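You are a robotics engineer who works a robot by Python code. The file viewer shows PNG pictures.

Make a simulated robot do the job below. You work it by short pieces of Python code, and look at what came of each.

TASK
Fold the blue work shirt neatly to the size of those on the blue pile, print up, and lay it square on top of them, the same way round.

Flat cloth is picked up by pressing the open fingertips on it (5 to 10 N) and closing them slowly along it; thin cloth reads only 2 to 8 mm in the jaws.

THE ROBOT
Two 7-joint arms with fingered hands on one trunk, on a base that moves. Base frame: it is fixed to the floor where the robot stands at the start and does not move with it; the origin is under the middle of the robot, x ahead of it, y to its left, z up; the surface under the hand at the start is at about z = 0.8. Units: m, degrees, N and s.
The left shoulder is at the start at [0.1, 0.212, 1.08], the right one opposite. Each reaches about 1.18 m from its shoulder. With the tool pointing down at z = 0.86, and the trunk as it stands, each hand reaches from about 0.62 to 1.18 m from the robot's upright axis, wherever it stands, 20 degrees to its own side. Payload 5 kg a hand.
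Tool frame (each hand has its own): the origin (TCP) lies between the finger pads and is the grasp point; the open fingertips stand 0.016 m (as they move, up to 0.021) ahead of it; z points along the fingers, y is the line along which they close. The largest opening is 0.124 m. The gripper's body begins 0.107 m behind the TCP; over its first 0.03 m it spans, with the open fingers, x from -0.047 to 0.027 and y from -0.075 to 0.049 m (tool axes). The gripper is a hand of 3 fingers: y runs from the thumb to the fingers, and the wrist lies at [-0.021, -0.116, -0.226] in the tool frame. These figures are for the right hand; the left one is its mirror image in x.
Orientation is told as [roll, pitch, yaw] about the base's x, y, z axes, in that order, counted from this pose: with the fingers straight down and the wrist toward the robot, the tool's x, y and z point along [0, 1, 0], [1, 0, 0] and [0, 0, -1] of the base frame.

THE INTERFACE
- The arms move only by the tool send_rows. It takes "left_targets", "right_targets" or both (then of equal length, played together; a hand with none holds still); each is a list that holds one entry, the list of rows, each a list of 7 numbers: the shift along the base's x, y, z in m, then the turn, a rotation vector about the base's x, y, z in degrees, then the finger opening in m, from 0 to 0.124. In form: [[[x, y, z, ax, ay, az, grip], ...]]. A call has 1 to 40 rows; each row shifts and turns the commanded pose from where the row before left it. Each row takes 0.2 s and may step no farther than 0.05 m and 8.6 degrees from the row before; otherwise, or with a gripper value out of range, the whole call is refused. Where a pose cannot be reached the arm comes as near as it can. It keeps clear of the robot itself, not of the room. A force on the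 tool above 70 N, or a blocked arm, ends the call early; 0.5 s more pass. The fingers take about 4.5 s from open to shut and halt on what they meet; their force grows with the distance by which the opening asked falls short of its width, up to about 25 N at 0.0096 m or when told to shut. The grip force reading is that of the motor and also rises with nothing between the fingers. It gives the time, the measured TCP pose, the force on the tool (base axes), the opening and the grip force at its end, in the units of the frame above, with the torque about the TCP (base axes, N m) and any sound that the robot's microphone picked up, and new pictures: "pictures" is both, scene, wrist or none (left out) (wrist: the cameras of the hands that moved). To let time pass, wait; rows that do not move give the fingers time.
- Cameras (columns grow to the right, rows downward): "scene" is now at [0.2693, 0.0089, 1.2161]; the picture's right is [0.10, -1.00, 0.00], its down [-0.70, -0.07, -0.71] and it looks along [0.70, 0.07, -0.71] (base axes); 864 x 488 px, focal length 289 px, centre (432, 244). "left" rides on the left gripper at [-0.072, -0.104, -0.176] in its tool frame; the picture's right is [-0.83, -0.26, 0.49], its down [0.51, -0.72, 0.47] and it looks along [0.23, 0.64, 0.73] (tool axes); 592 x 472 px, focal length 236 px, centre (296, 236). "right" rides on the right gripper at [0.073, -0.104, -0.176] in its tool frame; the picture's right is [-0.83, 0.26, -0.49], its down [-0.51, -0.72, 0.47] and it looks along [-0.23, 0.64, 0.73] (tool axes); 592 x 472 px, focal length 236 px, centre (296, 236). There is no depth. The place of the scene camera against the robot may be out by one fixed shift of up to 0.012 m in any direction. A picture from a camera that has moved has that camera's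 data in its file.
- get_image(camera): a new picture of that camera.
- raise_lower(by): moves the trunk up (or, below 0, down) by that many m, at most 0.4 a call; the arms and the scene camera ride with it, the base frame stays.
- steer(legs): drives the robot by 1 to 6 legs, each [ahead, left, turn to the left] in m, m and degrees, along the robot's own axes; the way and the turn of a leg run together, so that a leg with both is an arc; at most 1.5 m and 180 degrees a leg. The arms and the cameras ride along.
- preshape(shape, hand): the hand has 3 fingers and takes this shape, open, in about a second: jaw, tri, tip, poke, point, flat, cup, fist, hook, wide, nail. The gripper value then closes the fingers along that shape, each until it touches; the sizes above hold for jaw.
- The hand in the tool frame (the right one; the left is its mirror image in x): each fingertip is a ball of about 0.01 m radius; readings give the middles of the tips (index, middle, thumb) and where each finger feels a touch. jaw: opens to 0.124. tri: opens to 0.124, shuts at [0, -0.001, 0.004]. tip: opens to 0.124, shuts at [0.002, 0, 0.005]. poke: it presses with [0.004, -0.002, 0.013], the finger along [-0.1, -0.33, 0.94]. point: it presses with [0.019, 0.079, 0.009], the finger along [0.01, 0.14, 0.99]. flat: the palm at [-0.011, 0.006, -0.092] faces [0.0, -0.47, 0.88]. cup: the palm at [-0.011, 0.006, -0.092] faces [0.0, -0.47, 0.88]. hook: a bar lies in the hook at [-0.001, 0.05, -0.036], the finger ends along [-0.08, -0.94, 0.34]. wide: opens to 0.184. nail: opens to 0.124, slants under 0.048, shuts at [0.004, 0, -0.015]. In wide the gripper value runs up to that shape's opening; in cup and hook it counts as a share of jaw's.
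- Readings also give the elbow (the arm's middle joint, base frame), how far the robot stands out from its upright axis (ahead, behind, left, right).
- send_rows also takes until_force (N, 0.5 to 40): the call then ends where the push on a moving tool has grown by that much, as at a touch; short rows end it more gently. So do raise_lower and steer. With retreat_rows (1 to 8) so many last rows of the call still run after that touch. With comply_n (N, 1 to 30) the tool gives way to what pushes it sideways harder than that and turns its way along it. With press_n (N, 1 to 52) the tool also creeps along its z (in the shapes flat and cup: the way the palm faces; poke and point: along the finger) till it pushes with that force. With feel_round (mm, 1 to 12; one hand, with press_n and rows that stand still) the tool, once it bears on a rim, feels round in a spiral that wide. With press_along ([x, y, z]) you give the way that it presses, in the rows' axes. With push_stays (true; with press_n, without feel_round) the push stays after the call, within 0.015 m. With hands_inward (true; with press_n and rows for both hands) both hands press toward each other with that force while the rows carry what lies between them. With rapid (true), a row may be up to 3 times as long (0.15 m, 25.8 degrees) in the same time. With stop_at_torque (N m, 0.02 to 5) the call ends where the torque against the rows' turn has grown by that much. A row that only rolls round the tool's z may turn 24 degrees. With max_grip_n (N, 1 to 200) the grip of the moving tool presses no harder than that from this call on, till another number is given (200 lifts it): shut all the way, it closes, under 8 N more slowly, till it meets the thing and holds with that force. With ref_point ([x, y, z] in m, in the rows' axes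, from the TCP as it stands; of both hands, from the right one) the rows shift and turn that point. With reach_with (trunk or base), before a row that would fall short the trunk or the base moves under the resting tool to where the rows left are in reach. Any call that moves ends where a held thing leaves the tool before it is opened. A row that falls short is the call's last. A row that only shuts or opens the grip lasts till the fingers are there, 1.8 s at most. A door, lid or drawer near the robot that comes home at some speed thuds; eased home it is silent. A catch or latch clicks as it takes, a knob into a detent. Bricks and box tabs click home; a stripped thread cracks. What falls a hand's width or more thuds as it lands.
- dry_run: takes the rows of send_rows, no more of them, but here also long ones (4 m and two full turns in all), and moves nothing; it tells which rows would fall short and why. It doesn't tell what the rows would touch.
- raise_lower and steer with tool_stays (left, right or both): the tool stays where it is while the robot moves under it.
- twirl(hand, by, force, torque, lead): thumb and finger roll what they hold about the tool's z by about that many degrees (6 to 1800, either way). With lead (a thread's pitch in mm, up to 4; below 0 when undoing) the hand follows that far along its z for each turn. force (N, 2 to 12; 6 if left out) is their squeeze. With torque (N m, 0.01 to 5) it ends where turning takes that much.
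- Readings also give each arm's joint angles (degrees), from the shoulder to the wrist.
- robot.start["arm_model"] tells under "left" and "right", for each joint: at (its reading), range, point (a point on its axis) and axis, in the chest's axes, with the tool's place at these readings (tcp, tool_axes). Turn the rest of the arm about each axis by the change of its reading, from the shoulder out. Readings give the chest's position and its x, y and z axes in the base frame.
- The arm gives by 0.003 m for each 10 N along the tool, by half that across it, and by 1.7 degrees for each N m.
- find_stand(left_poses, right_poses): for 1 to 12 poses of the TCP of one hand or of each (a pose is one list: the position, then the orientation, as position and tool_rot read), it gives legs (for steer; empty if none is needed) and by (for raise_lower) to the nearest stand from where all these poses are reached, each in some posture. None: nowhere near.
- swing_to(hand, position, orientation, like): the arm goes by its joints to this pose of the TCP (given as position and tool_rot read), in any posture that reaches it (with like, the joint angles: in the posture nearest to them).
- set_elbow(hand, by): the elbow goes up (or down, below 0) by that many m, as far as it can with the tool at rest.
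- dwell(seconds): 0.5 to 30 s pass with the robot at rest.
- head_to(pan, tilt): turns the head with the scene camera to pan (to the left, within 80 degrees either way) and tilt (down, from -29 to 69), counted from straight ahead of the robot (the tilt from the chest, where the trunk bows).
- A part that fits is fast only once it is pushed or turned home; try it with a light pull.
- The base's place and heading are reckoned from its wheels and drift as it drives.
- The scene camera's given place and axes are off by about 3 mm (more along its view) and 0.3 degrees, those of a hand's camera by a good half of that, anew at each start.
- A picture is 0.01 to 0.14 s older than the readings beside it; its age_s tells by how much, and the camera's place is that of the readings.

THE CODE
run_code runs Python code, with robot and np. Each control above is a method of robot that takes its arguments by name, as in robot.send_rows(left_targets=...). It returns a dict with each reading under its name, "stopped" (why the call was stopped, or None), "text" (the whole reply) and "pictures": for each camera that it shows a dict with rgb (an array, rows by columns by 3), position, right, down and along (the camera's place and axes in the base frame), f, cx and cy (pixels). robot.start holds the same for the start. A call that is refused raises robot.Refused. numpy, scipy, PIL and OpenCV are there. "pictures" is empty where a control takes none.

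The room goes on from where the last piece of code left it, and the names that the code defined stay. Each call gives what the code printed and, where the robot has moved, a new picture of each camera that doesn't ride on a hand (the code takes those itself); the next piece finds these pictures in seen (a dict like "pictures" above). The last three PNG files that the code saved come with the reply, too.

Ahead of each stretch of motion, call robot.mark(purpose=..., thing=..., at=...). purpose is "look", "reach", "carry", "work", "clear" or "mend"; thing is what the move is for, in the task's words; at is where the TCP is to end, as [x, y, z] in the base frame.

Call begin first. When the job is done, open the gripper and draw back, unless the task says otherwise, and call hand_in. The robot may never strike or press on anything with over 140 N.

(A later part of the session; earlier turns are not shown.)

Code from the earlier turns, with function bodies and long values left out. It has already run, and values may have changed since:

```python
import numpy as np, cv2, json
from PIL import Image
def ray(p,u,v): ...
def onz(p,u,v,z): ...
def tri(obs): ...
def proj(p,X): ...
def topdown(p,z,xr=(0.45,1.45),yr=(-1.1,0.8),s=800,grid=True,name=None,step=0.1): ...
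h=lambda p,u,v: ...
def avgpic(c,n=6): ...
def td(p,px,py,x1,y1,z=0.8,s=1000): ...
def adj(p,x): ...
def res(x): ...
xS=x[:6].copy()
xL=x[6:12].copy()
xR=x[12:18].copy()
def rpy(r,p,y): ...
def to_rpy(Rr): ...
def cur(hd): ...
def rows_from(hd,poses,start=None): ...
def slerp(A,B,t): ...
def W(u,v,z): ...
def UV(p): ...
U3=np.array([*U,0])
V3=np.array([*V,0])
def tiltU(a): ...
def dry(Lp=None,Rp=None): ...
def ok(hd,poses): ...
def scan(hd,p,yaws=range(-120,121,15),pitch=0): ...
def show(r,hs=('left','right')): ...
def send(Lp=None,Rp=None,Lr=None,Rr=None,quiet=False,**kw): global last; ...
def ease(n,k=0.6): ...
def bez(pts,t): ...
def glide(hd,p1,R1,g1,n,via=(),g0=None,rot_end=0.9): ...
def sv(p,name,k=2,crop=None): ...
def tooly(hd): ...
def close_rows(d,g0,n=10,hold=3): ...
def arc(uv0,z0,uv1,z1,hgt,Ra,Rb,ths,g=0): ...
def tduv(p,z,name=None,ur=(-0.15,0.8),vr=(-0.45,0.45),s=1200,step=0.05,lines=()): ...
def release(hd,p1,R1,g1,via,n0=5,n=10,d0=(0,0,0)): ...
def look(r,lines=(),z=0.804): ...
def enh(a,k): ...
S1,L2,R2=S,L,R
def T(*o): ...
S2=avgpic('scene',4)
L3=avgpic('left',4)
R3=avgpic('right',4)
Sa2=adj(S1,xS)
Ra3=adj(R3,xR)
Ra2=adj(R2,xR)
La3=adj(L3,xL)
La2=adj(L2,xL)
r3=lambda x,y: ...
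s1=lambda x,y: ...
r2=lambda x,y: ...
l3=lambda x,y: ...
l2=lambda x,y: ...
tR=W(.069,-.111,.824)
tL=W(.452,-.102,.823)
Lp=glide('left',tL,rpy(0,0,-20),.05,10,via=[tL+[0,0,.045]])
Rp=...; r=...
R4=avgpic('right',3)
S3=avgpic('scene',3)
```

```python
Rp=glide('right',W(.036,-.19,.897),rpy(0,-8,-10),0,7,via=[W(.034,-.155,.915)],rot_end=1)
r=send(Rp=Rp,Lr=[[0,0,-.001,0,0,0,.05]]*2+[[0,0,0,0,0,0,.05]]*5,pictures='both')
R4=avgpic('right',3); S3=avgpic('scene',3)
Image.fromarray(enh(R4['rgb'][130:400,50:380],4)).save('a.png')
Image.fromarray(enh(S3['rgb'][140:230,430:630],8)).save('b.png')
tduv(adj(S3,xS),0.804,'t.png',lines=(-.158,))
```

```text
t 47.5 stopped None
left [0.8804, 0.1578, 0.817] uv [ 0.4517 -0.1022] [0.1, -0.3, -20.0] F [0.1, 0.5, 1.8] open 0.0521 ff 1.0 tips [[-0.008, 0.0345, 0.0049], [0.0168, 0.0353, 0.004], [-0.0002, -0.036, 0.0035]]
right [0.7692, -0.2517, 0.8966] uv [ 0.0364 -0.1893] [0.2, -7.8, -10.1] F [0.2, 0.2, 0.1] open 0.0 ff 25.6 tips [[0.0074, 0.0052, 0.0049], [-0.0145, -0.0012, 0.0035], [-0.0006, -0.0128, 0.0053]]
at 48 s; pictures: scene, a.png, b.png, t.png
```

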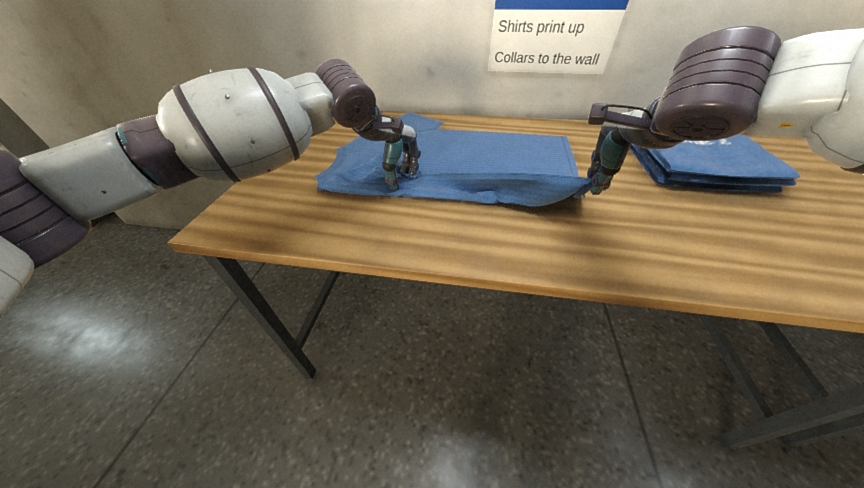

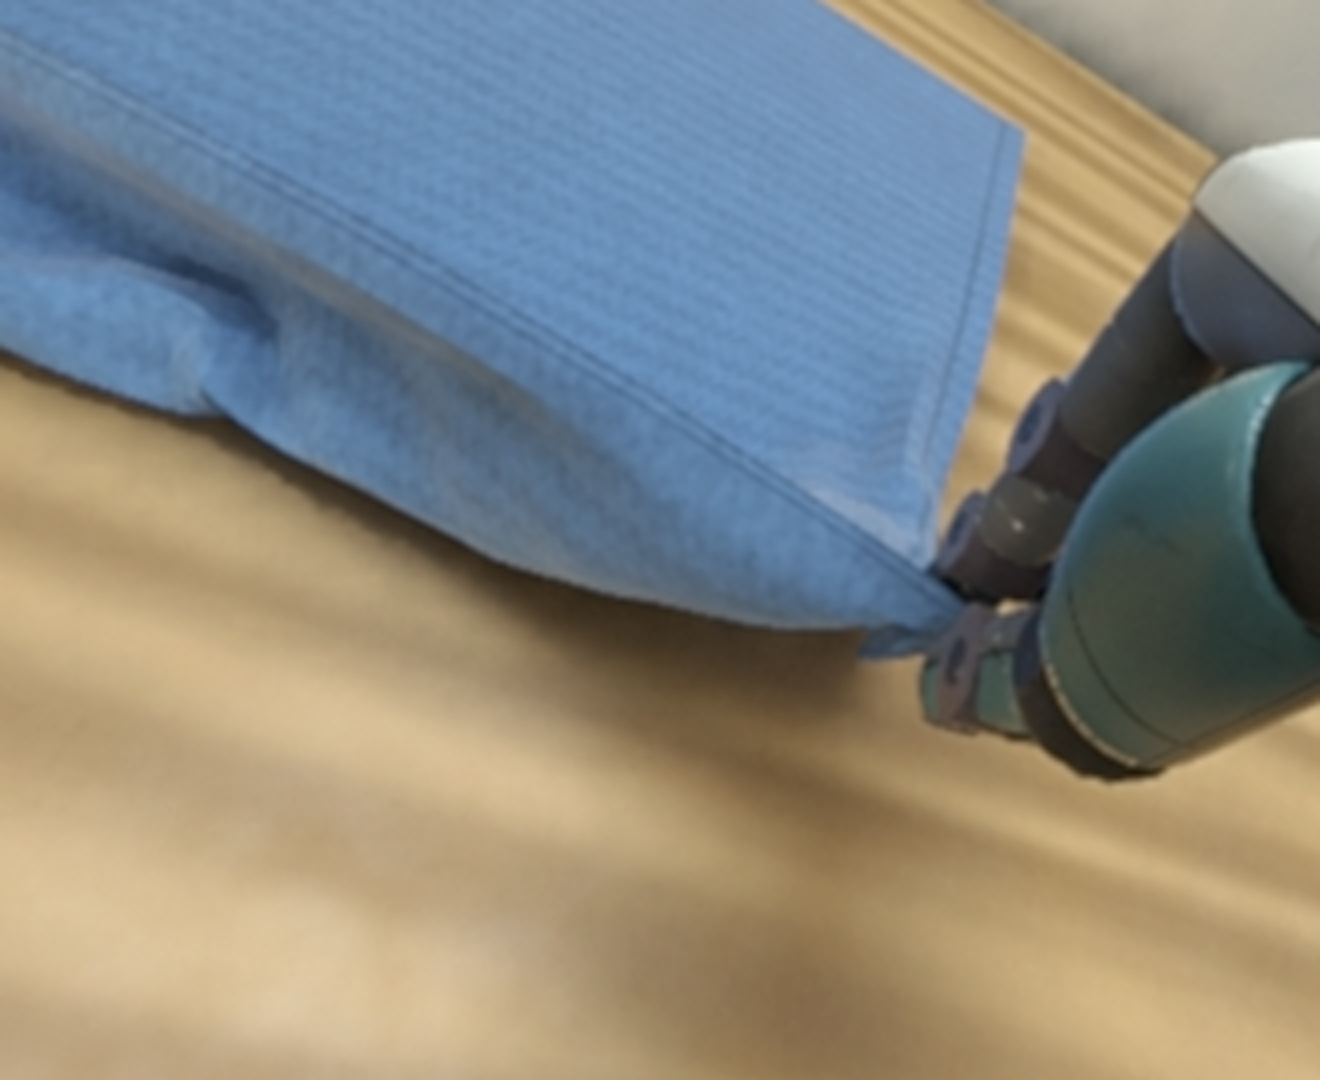

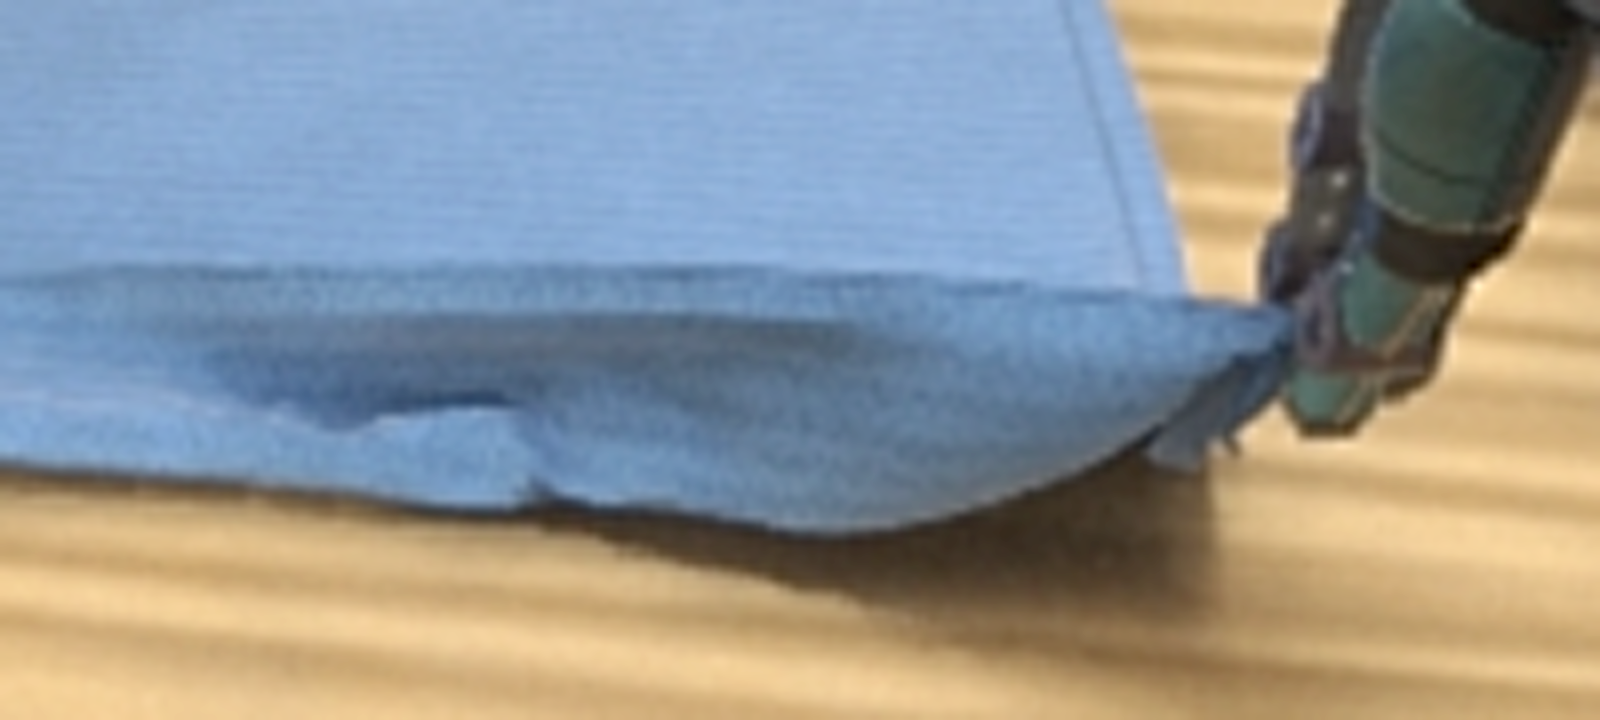

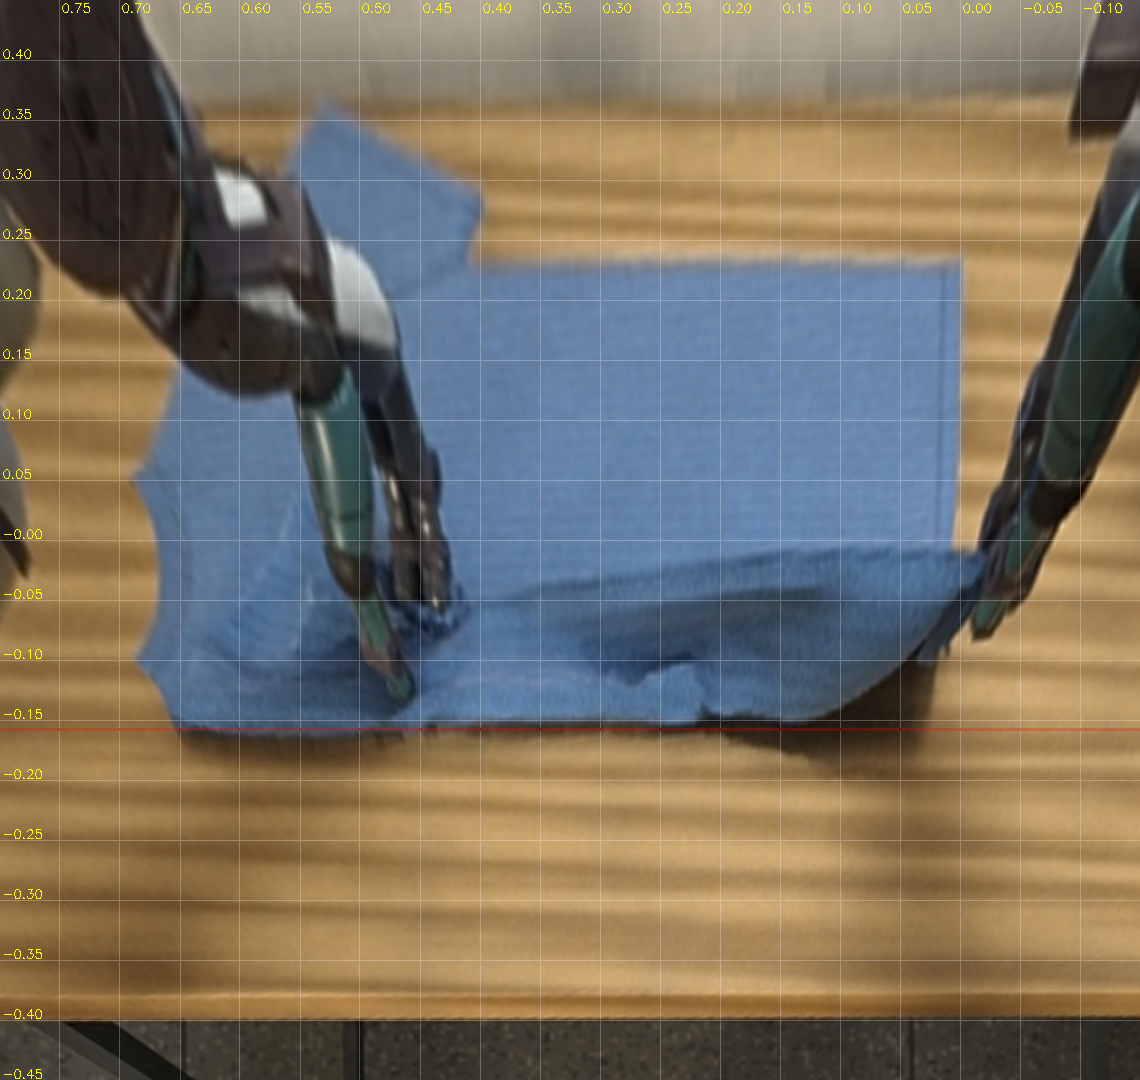

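```python
from scipy.interpolate import PchipInterpolator,CubicSpline
def spline(hd,pts,Rs,g,n,k=0.6):
    p0,Ra=cur(hd); P_=np.array([p0,*pts]); Rs=[Ra,*Rs]
    d=np.r_[0,np.cumsum(np.linalg.norm(np.diff(P_,axis=0),axis=1))]; d/=d[-1]
    cs=CubicSpline(d,P_,bc_type='natural'); out=[]
    for t in ease(n,k):
        i=min(np.searchsorted(d,t,side='right')-1,len(d)-2)
        out.append((cs(t),slerp(Rs[i],Rs[i+1],(t-d[i])/(d[i+1]-d[i])),g))
    return out
Rp=spline('right',[W(.029,-.19,.874),W(.018,-.15,.878),W(.010,-.095,.860),W(.007,-.064,.826)],
          [rpy(0,-8,-10),rpy(0,2,-15),rpy(0,14,-20),rpy(0,22,-22)],0,13)
print(dry(Rp=Rp))
robot.mark(purpose='mend',thing='lay the near hem corner of the blue work shirt flat',at=list(map(float,Rp[-1][0])))
r=send(Rp=Rp,pictures='both')
R4=avgpic('right',3); S3=avgpic('scene',3)
Image.fromarray(enh(R4['rgb'][130:400,50:380],4)).save('a.png')
Image.fromarray(enh(S3['rgb'][140:230,430:630],8)).save('b.png')
tduv(adj(S3,xS),0.804,'t.png',lines=(-.158,))
```

```text
every row is in reach
right fingertips at the last pose, as now bent (base frame): [[0.898, -0.282, 0.82], [0.885, -0.301, 0.824], [0.879, -0.283, 0.827]]
t 50.6 stopped None
right [0.8924, -0.2881, 0.8264] uv [ 0.0072 -0.0642] [-0.1, 21.6, -21.9] F [-1.1, 0.5, -0.5] open 0.0 ff 25.1 tips [[0.0081, 0.0052, 0.0067], [-0.0145, -0.0012, 0.0035], [-0.0006, -0.0128, 0.0053]]
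at 51 s; pictures: scene, a.png, b.png, t.png
```

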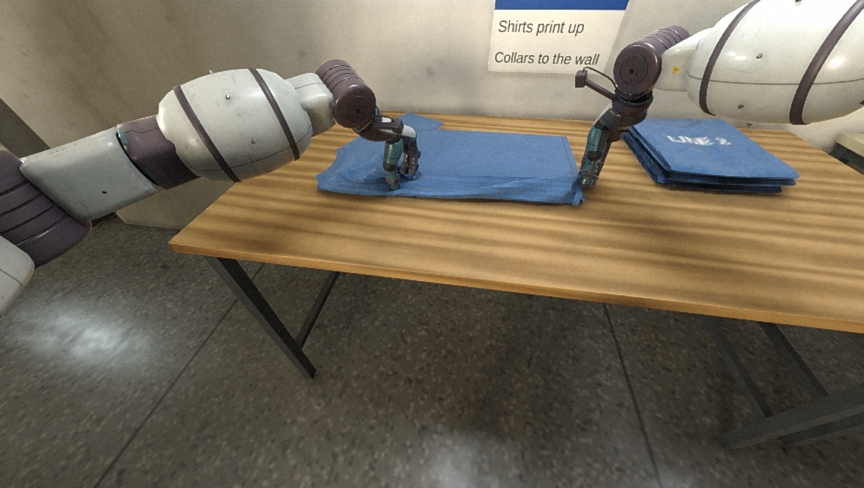

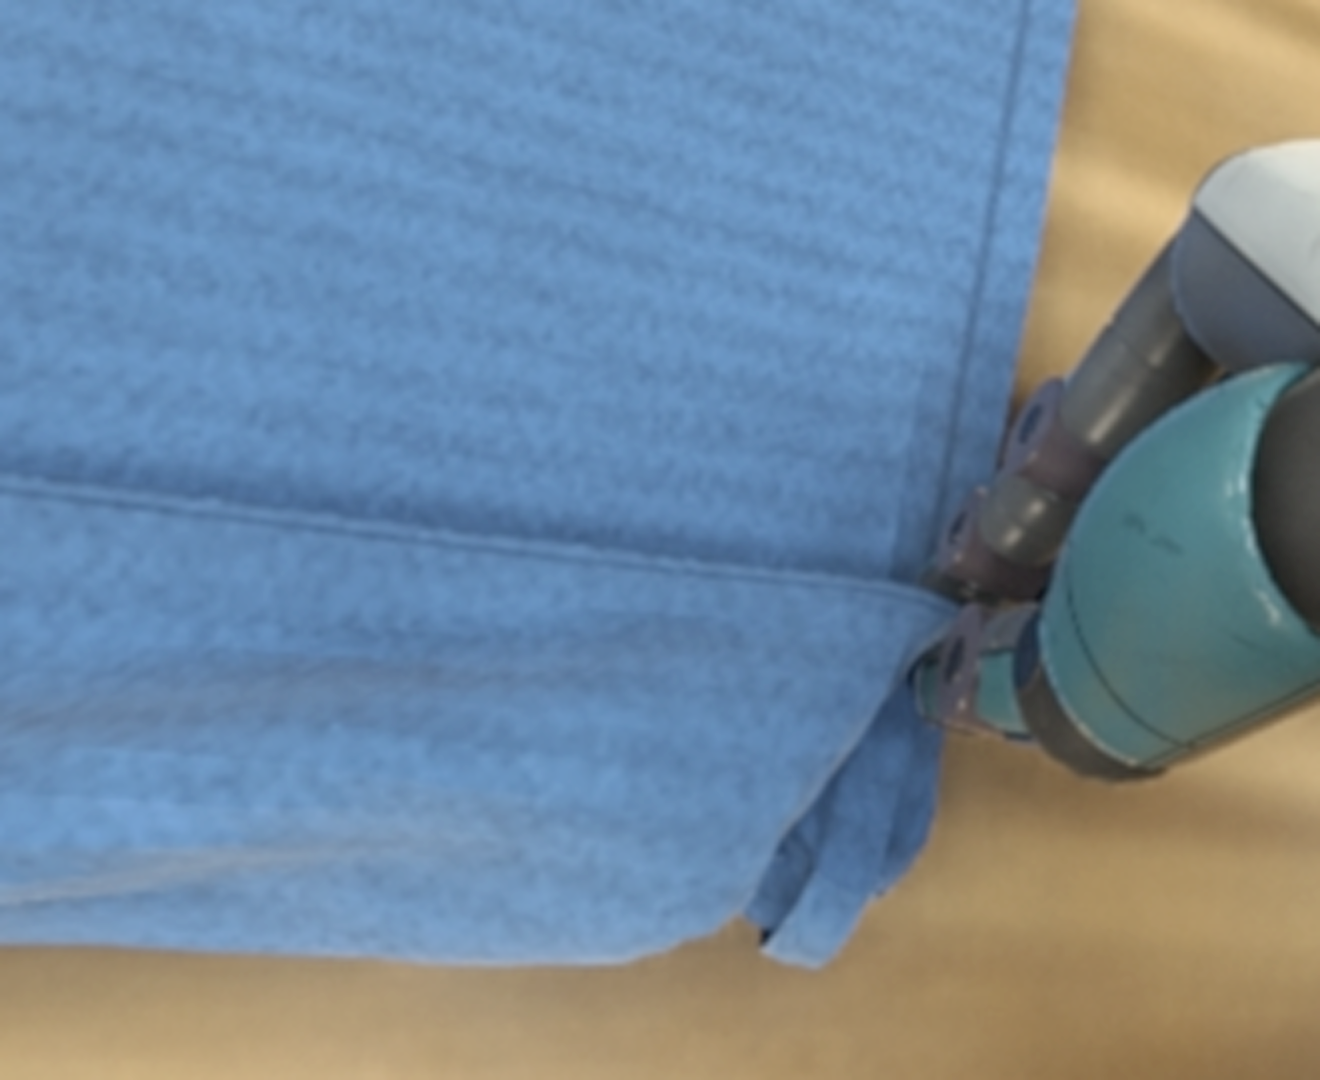

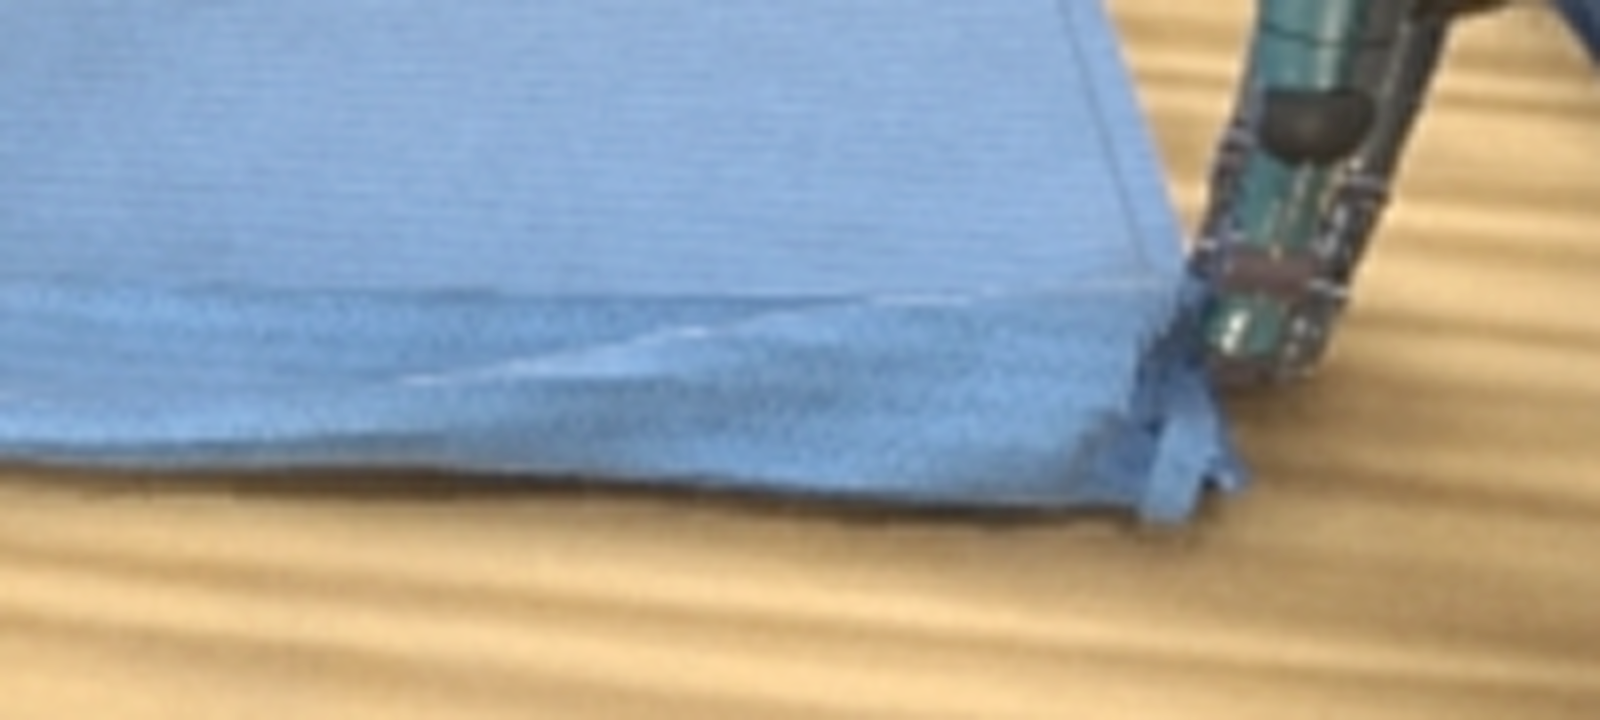

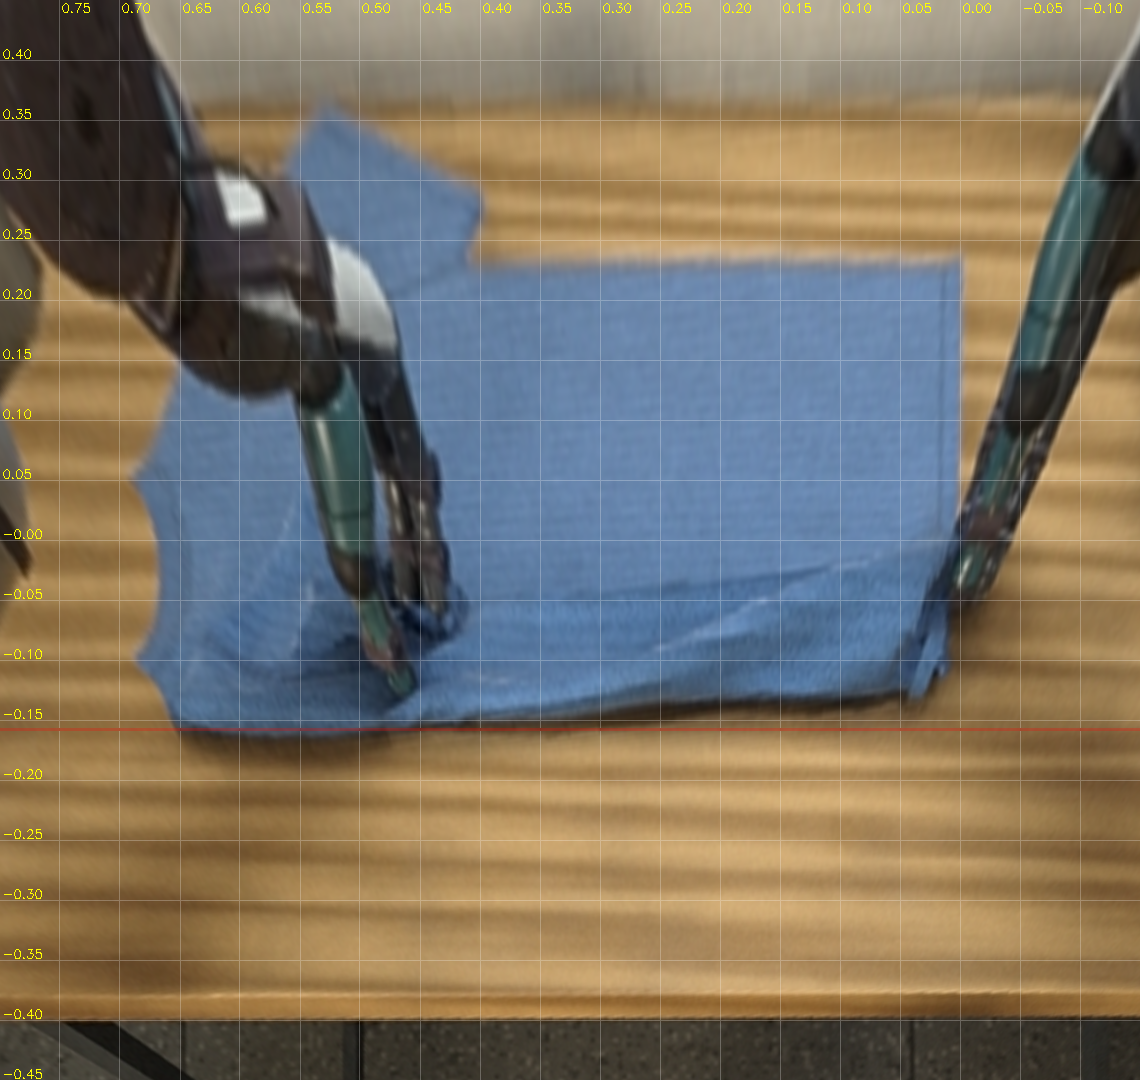

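```python
robot.mark(purpose='clear',thing='near hem corner of the blue work shirt',at=list(map(float,W(.0,0.0,.90))))
Rp=release('right',W(.01,0.0,.90),rpy(0,0,-40),.05,[W(-.012,-.045,.87)],n0=4,n=9,d0=V3*.006-U3*.008+[0,0,.003])
Lp=glide('left',W(.515,-.05,.875),rpy(0,0,-45),.034,13,via=[W(.455,-.10,.875)],rot_end=1)
Lp=[(p,q,.05 if i<3 else .034) for i,(p,q,_) in enumerate(Lp)]
r=send(Lp,Rp,pictures='both')
S3=avgpic('scene',3);L4=avgpic('left',4)
Image.fromarray(enh(L4['rgb'][200:420,230:450],5)).save('a.png')
Image.fromarray(enh(S3['rgb'][120:220,305:605],5.5)).save('b.png')
tduv(adj(S3,xS),0.804,'t.png',lines=(-.158,))
```

```text
t 54.0 stopped None
left [0.9364, 0.2181, 0.8748] uv [ 0.5151 -0.0498] [-0.1, 0.4, -45.4] F [-0.4, -0.2, 0.1] open 0.0327 ff 0.0 tips [[-0.0085, 0.0265, 0.005], [0.0145, 0.0272, 0.005], [-0.0001, -0.0276, 0.0046]]
right [0.9567, -0.2896, 0.9001] uv [0.0095 0.0001] [0.0, 0.3, -40.0] F [-0.1, 0.4, -0.5] open 0.0495 ff 0.0 tips [[0.0086, 0.0345, 0.0054], [-0.0164, 0.0347, 0.0057], [-0.0002, -0.0361, 0.0032]]
at 54 s; pictures: scene, a.png, b.png, t.png
```

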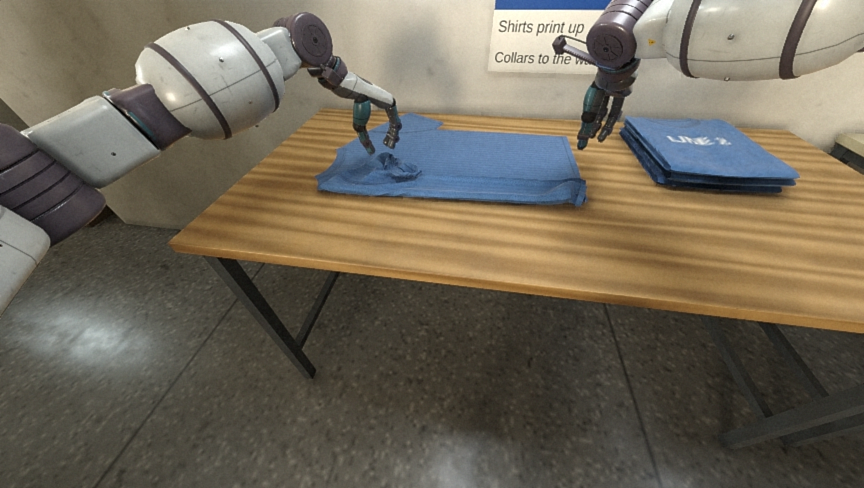

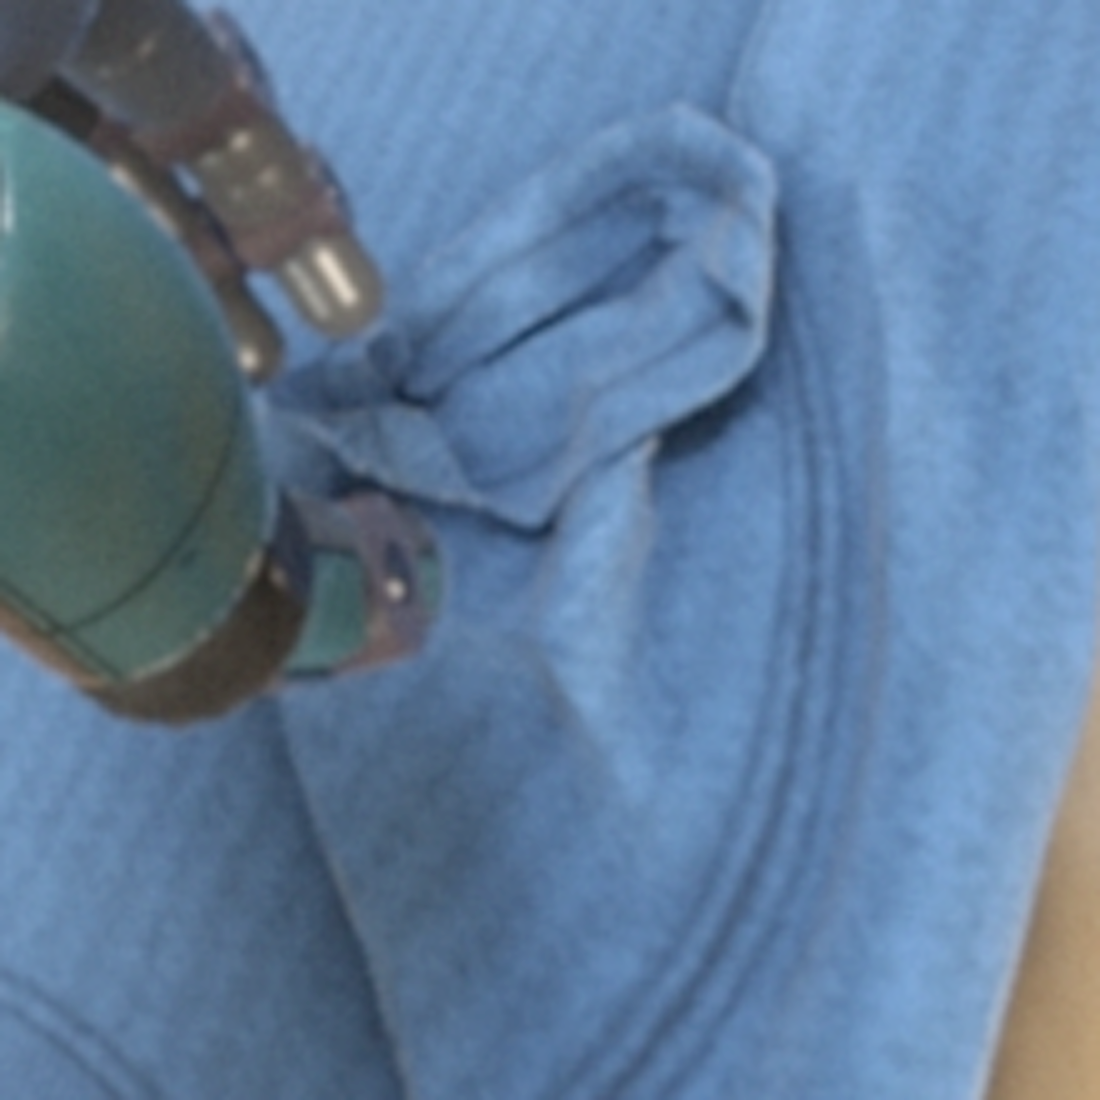

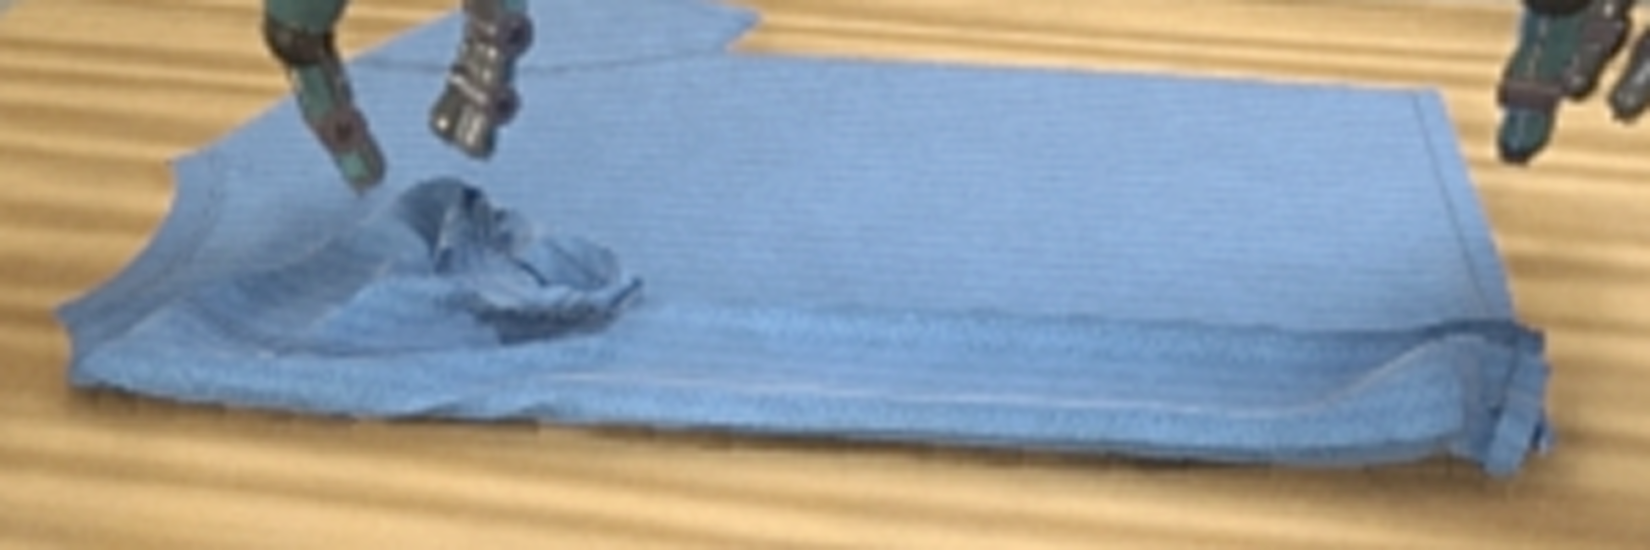

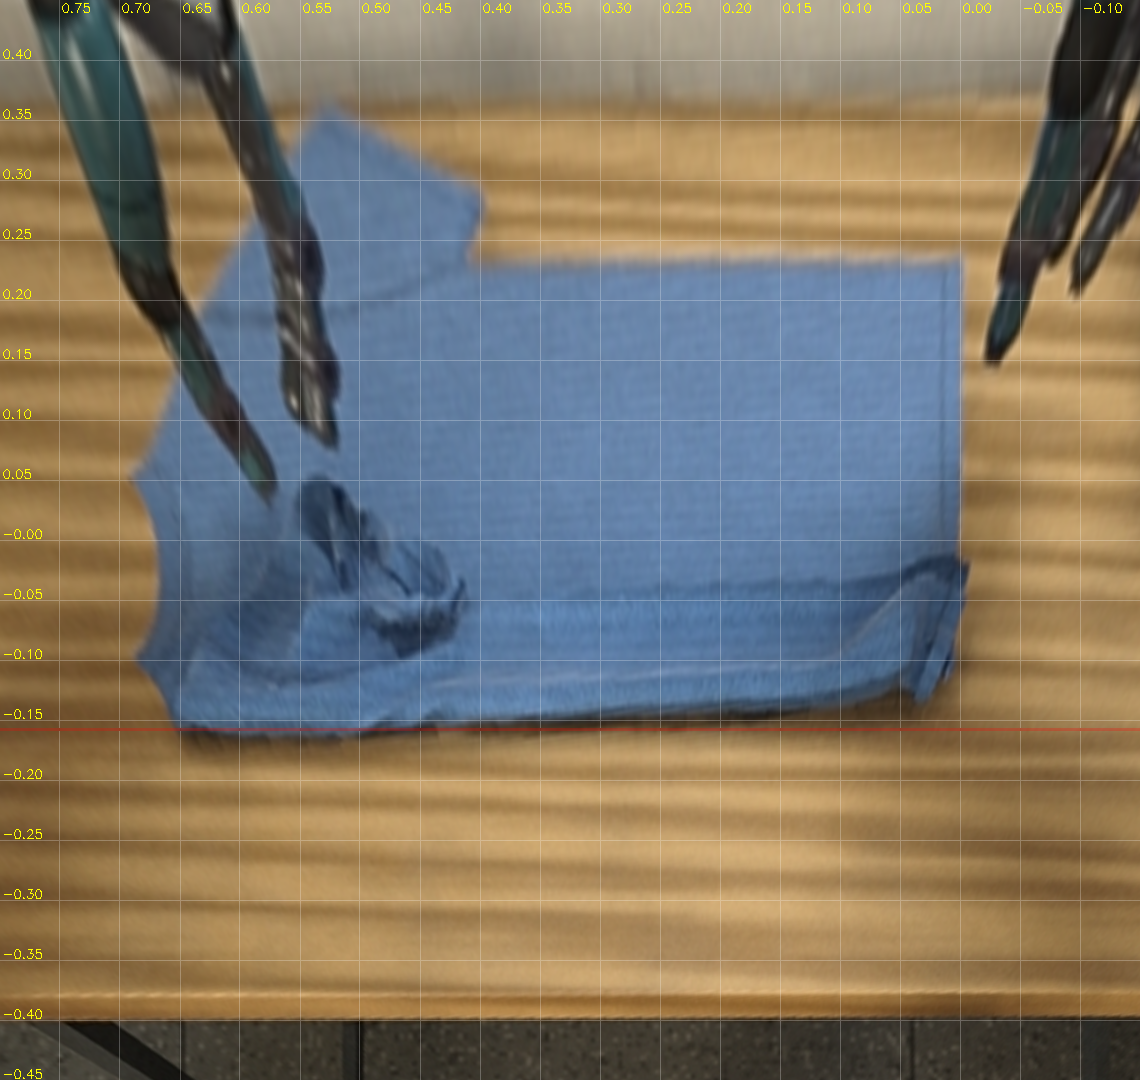

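```python
La4=adj(L4,xL); l4=lambda x,y:(La4,230+x/5,200+y/5)
print(T(l4(482,500),l3(318,530)),T(l4(482,500),l2(510,460)))
tL=W(.514,-.043,.8285)
robot.mark(purpose='mend',thing='draw the near sleeve of the blue work shirt out flat',at=list(map(float,W(.522,.052,.829))))
Lp=glide('left',tL,rpy(0,0,-72),.03,7,via=[tL+[0,0,.035]],rot_end=.7)
Lp+=[(tL,rpy(0,0,-72),g_) for g_ in(.024,.018,.012,0,0,0,0,0)]
r=send(Lp,pictures='both')
Image.fromarray(enh(r['pictures']['left']['rgb'][200:420,230:450],4)).save('a.png')
Lp=spline('left',[W(.516,-.02,.86),W(.52,.015,.865)],[rpy(0,0,-62),rpy(0,5,-45)],0,7)
r=send(Lp,pictures='both')
Image.fromarray(enh(r['pictures']['left']['rgb'][200:472,200:500],4)).save('c.png')
Image.fromarray(enh(r['pictures']['scene']['rgb'][120:220,305:465],9)).save('b.png')
```

```text
(array([ 0.511, -0.06 ]), np.float64(0.835), [0.0027, 0.0027]) (array([ 0.512, -0.05 ]), np.float64(0.815), [0.0034, 0.0034])
t 59.2 stopped None
left [0.9435, 0.2165, 0.828] uv [ 0.5139 -0.0427] [0.1, -0.1, -71.9] F [0.1, 0.2, -0.2] open 0.0 ff 25.1 tips [[-0.012, 0.0046, 0.0054], [0.0155, -0.0013, 0.0037], [0.0001, -0.0048, 0.0033]]
t 61.3 stopped None
left [1.001, 0.2196, 0.8656] uv [0.5204 0.0146] [-0.2, 4.9, -44.8] F [0.4, 0.4, -0.5] open 0.0 ff 2.4 tips [[-0.0073, 0.0073, 0.0045], [0.015, 0.0052, 0.0048], [0.0005, -0.0072, 0.0025]]
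at 61 s; pictures: scene, a.png, c.png, b.png
```

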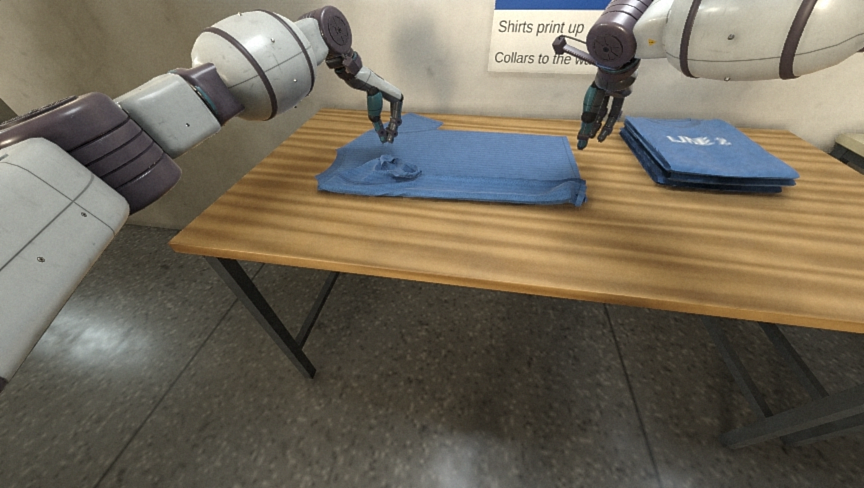

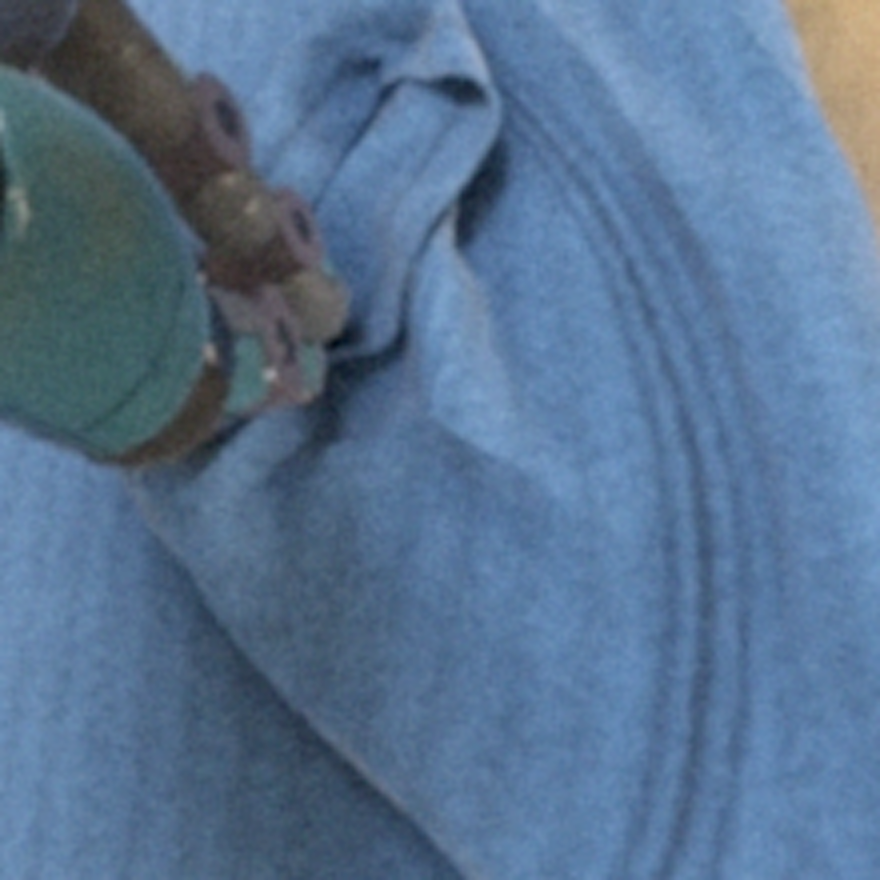

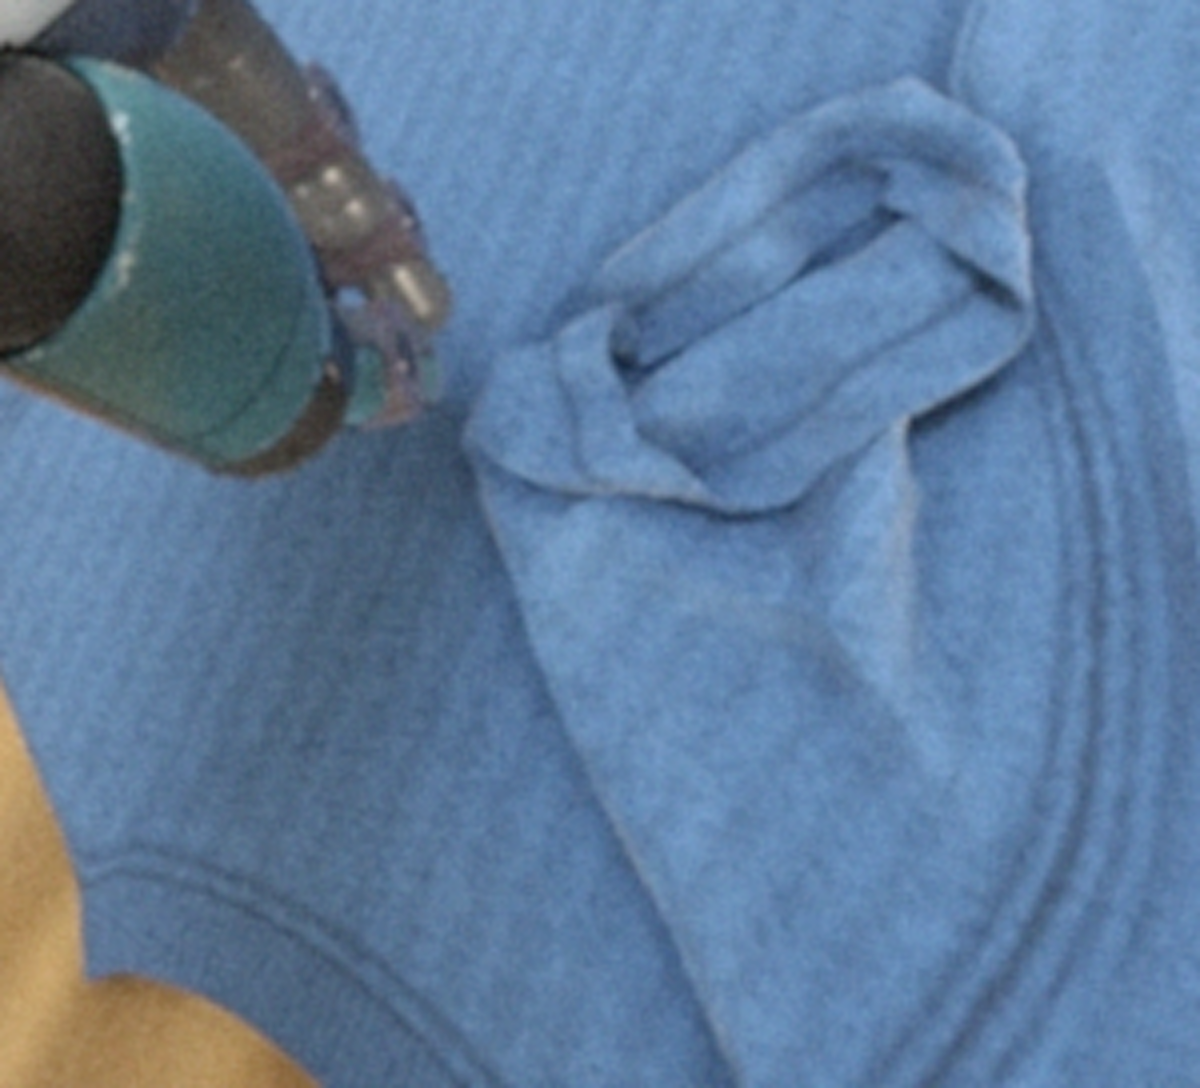

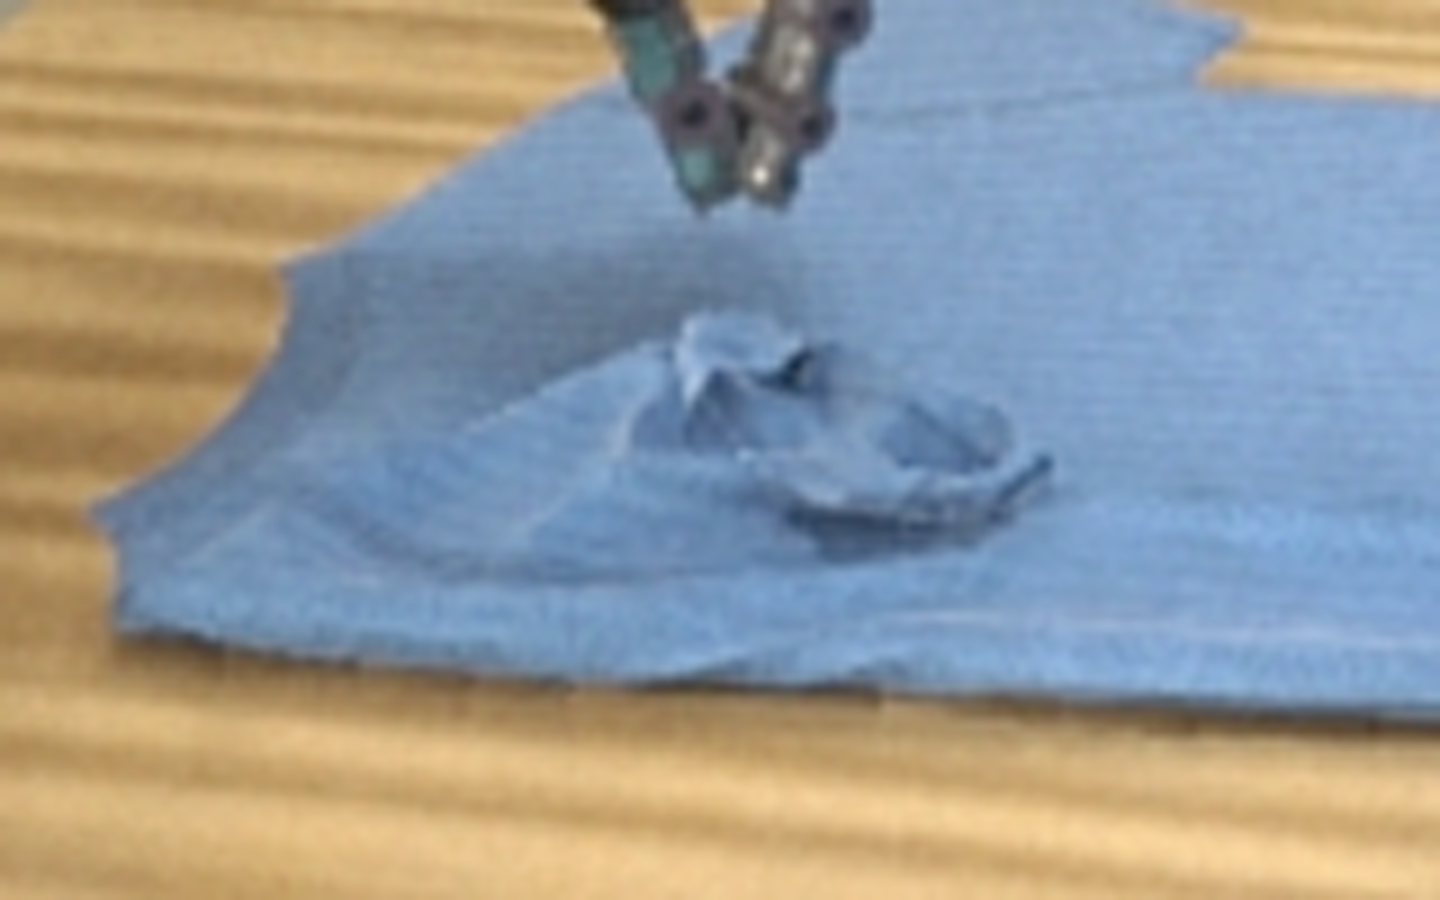

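```python
robot.mark(purpose='mend',thing='smooth the near sleeve of the blue work shirt',at=list(map(float,W(.447,.045,.88))))
Rs=rpy(0,-18,-30)
Lp=spline('left',[W(.522,-.07,.862),W(.512,-.112,.84),W(.504,-.108,.8215)],[slerp(cur('left')[1],Rs,.7),Rs,Rs],0,9)
r=send(Lp)
Lp=[(W(.504,-.108,.8215)+(W(.452,.035,.819)-W(.504,-.108,.8215))*t,Rs,0) for t in ease(11,.4)]
Lp+=[(W(.449,.044,.828),Rs,0),(W(.45,.05,.848),slerp(Rs,rpy(0,0,-15),.3),.012),(W(.455,.055,.875),slerp(Rs,rpy(0,0,-15),.6),.02),(W(.46,.058,.895),slerp(Rs,rpy(0,0,-15),.85),.03),(W(.465,.06,.905),rpy(0,0,-15),.05)]
r=send(Lp,pictures='both')
S3=avgpic('scene',3);L4=avgpic('left',4)
Image.fromarray(enh(L4['rgb'][200:472,200:500],4)).save('a.png')
Image.fromarray(enh(S3['rgb'][120:220,305:465],9)).save('b.png')
tduv(adj(S3,xS),0.804,'t.png',lines=(-.158,))
```

```text
t 63.8 stopped None
left [0.878, 0.2102, 0.8217] uv [ 0.5038 -0.1077] [0.1, -17.8, -30.2] F [-1.8, -0.2, -0.1] open 0.0 ff 20.6 tips [[-0.0091, 0.0075, 0.0045], [0.015, 0.0052, 0.0048], [0.0005, -0.0072, 0.0025]]
t 67.6 stopped None
left [1.0434, 0.1619, 0.9049] uv [0.4653 0.0603] [0.1, -0.2, -14.9] F [-0.3, 0.2, -0.7] open 0.0218 ff 0.1 tips [[-0.0098, 0.0219, 0.0045], [0.015, 0.0226, 0.0046], [-0.0003, -0.0218, 0.0041]]
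at 68 s; pictures: scene, a.png, b.png, t.png
```

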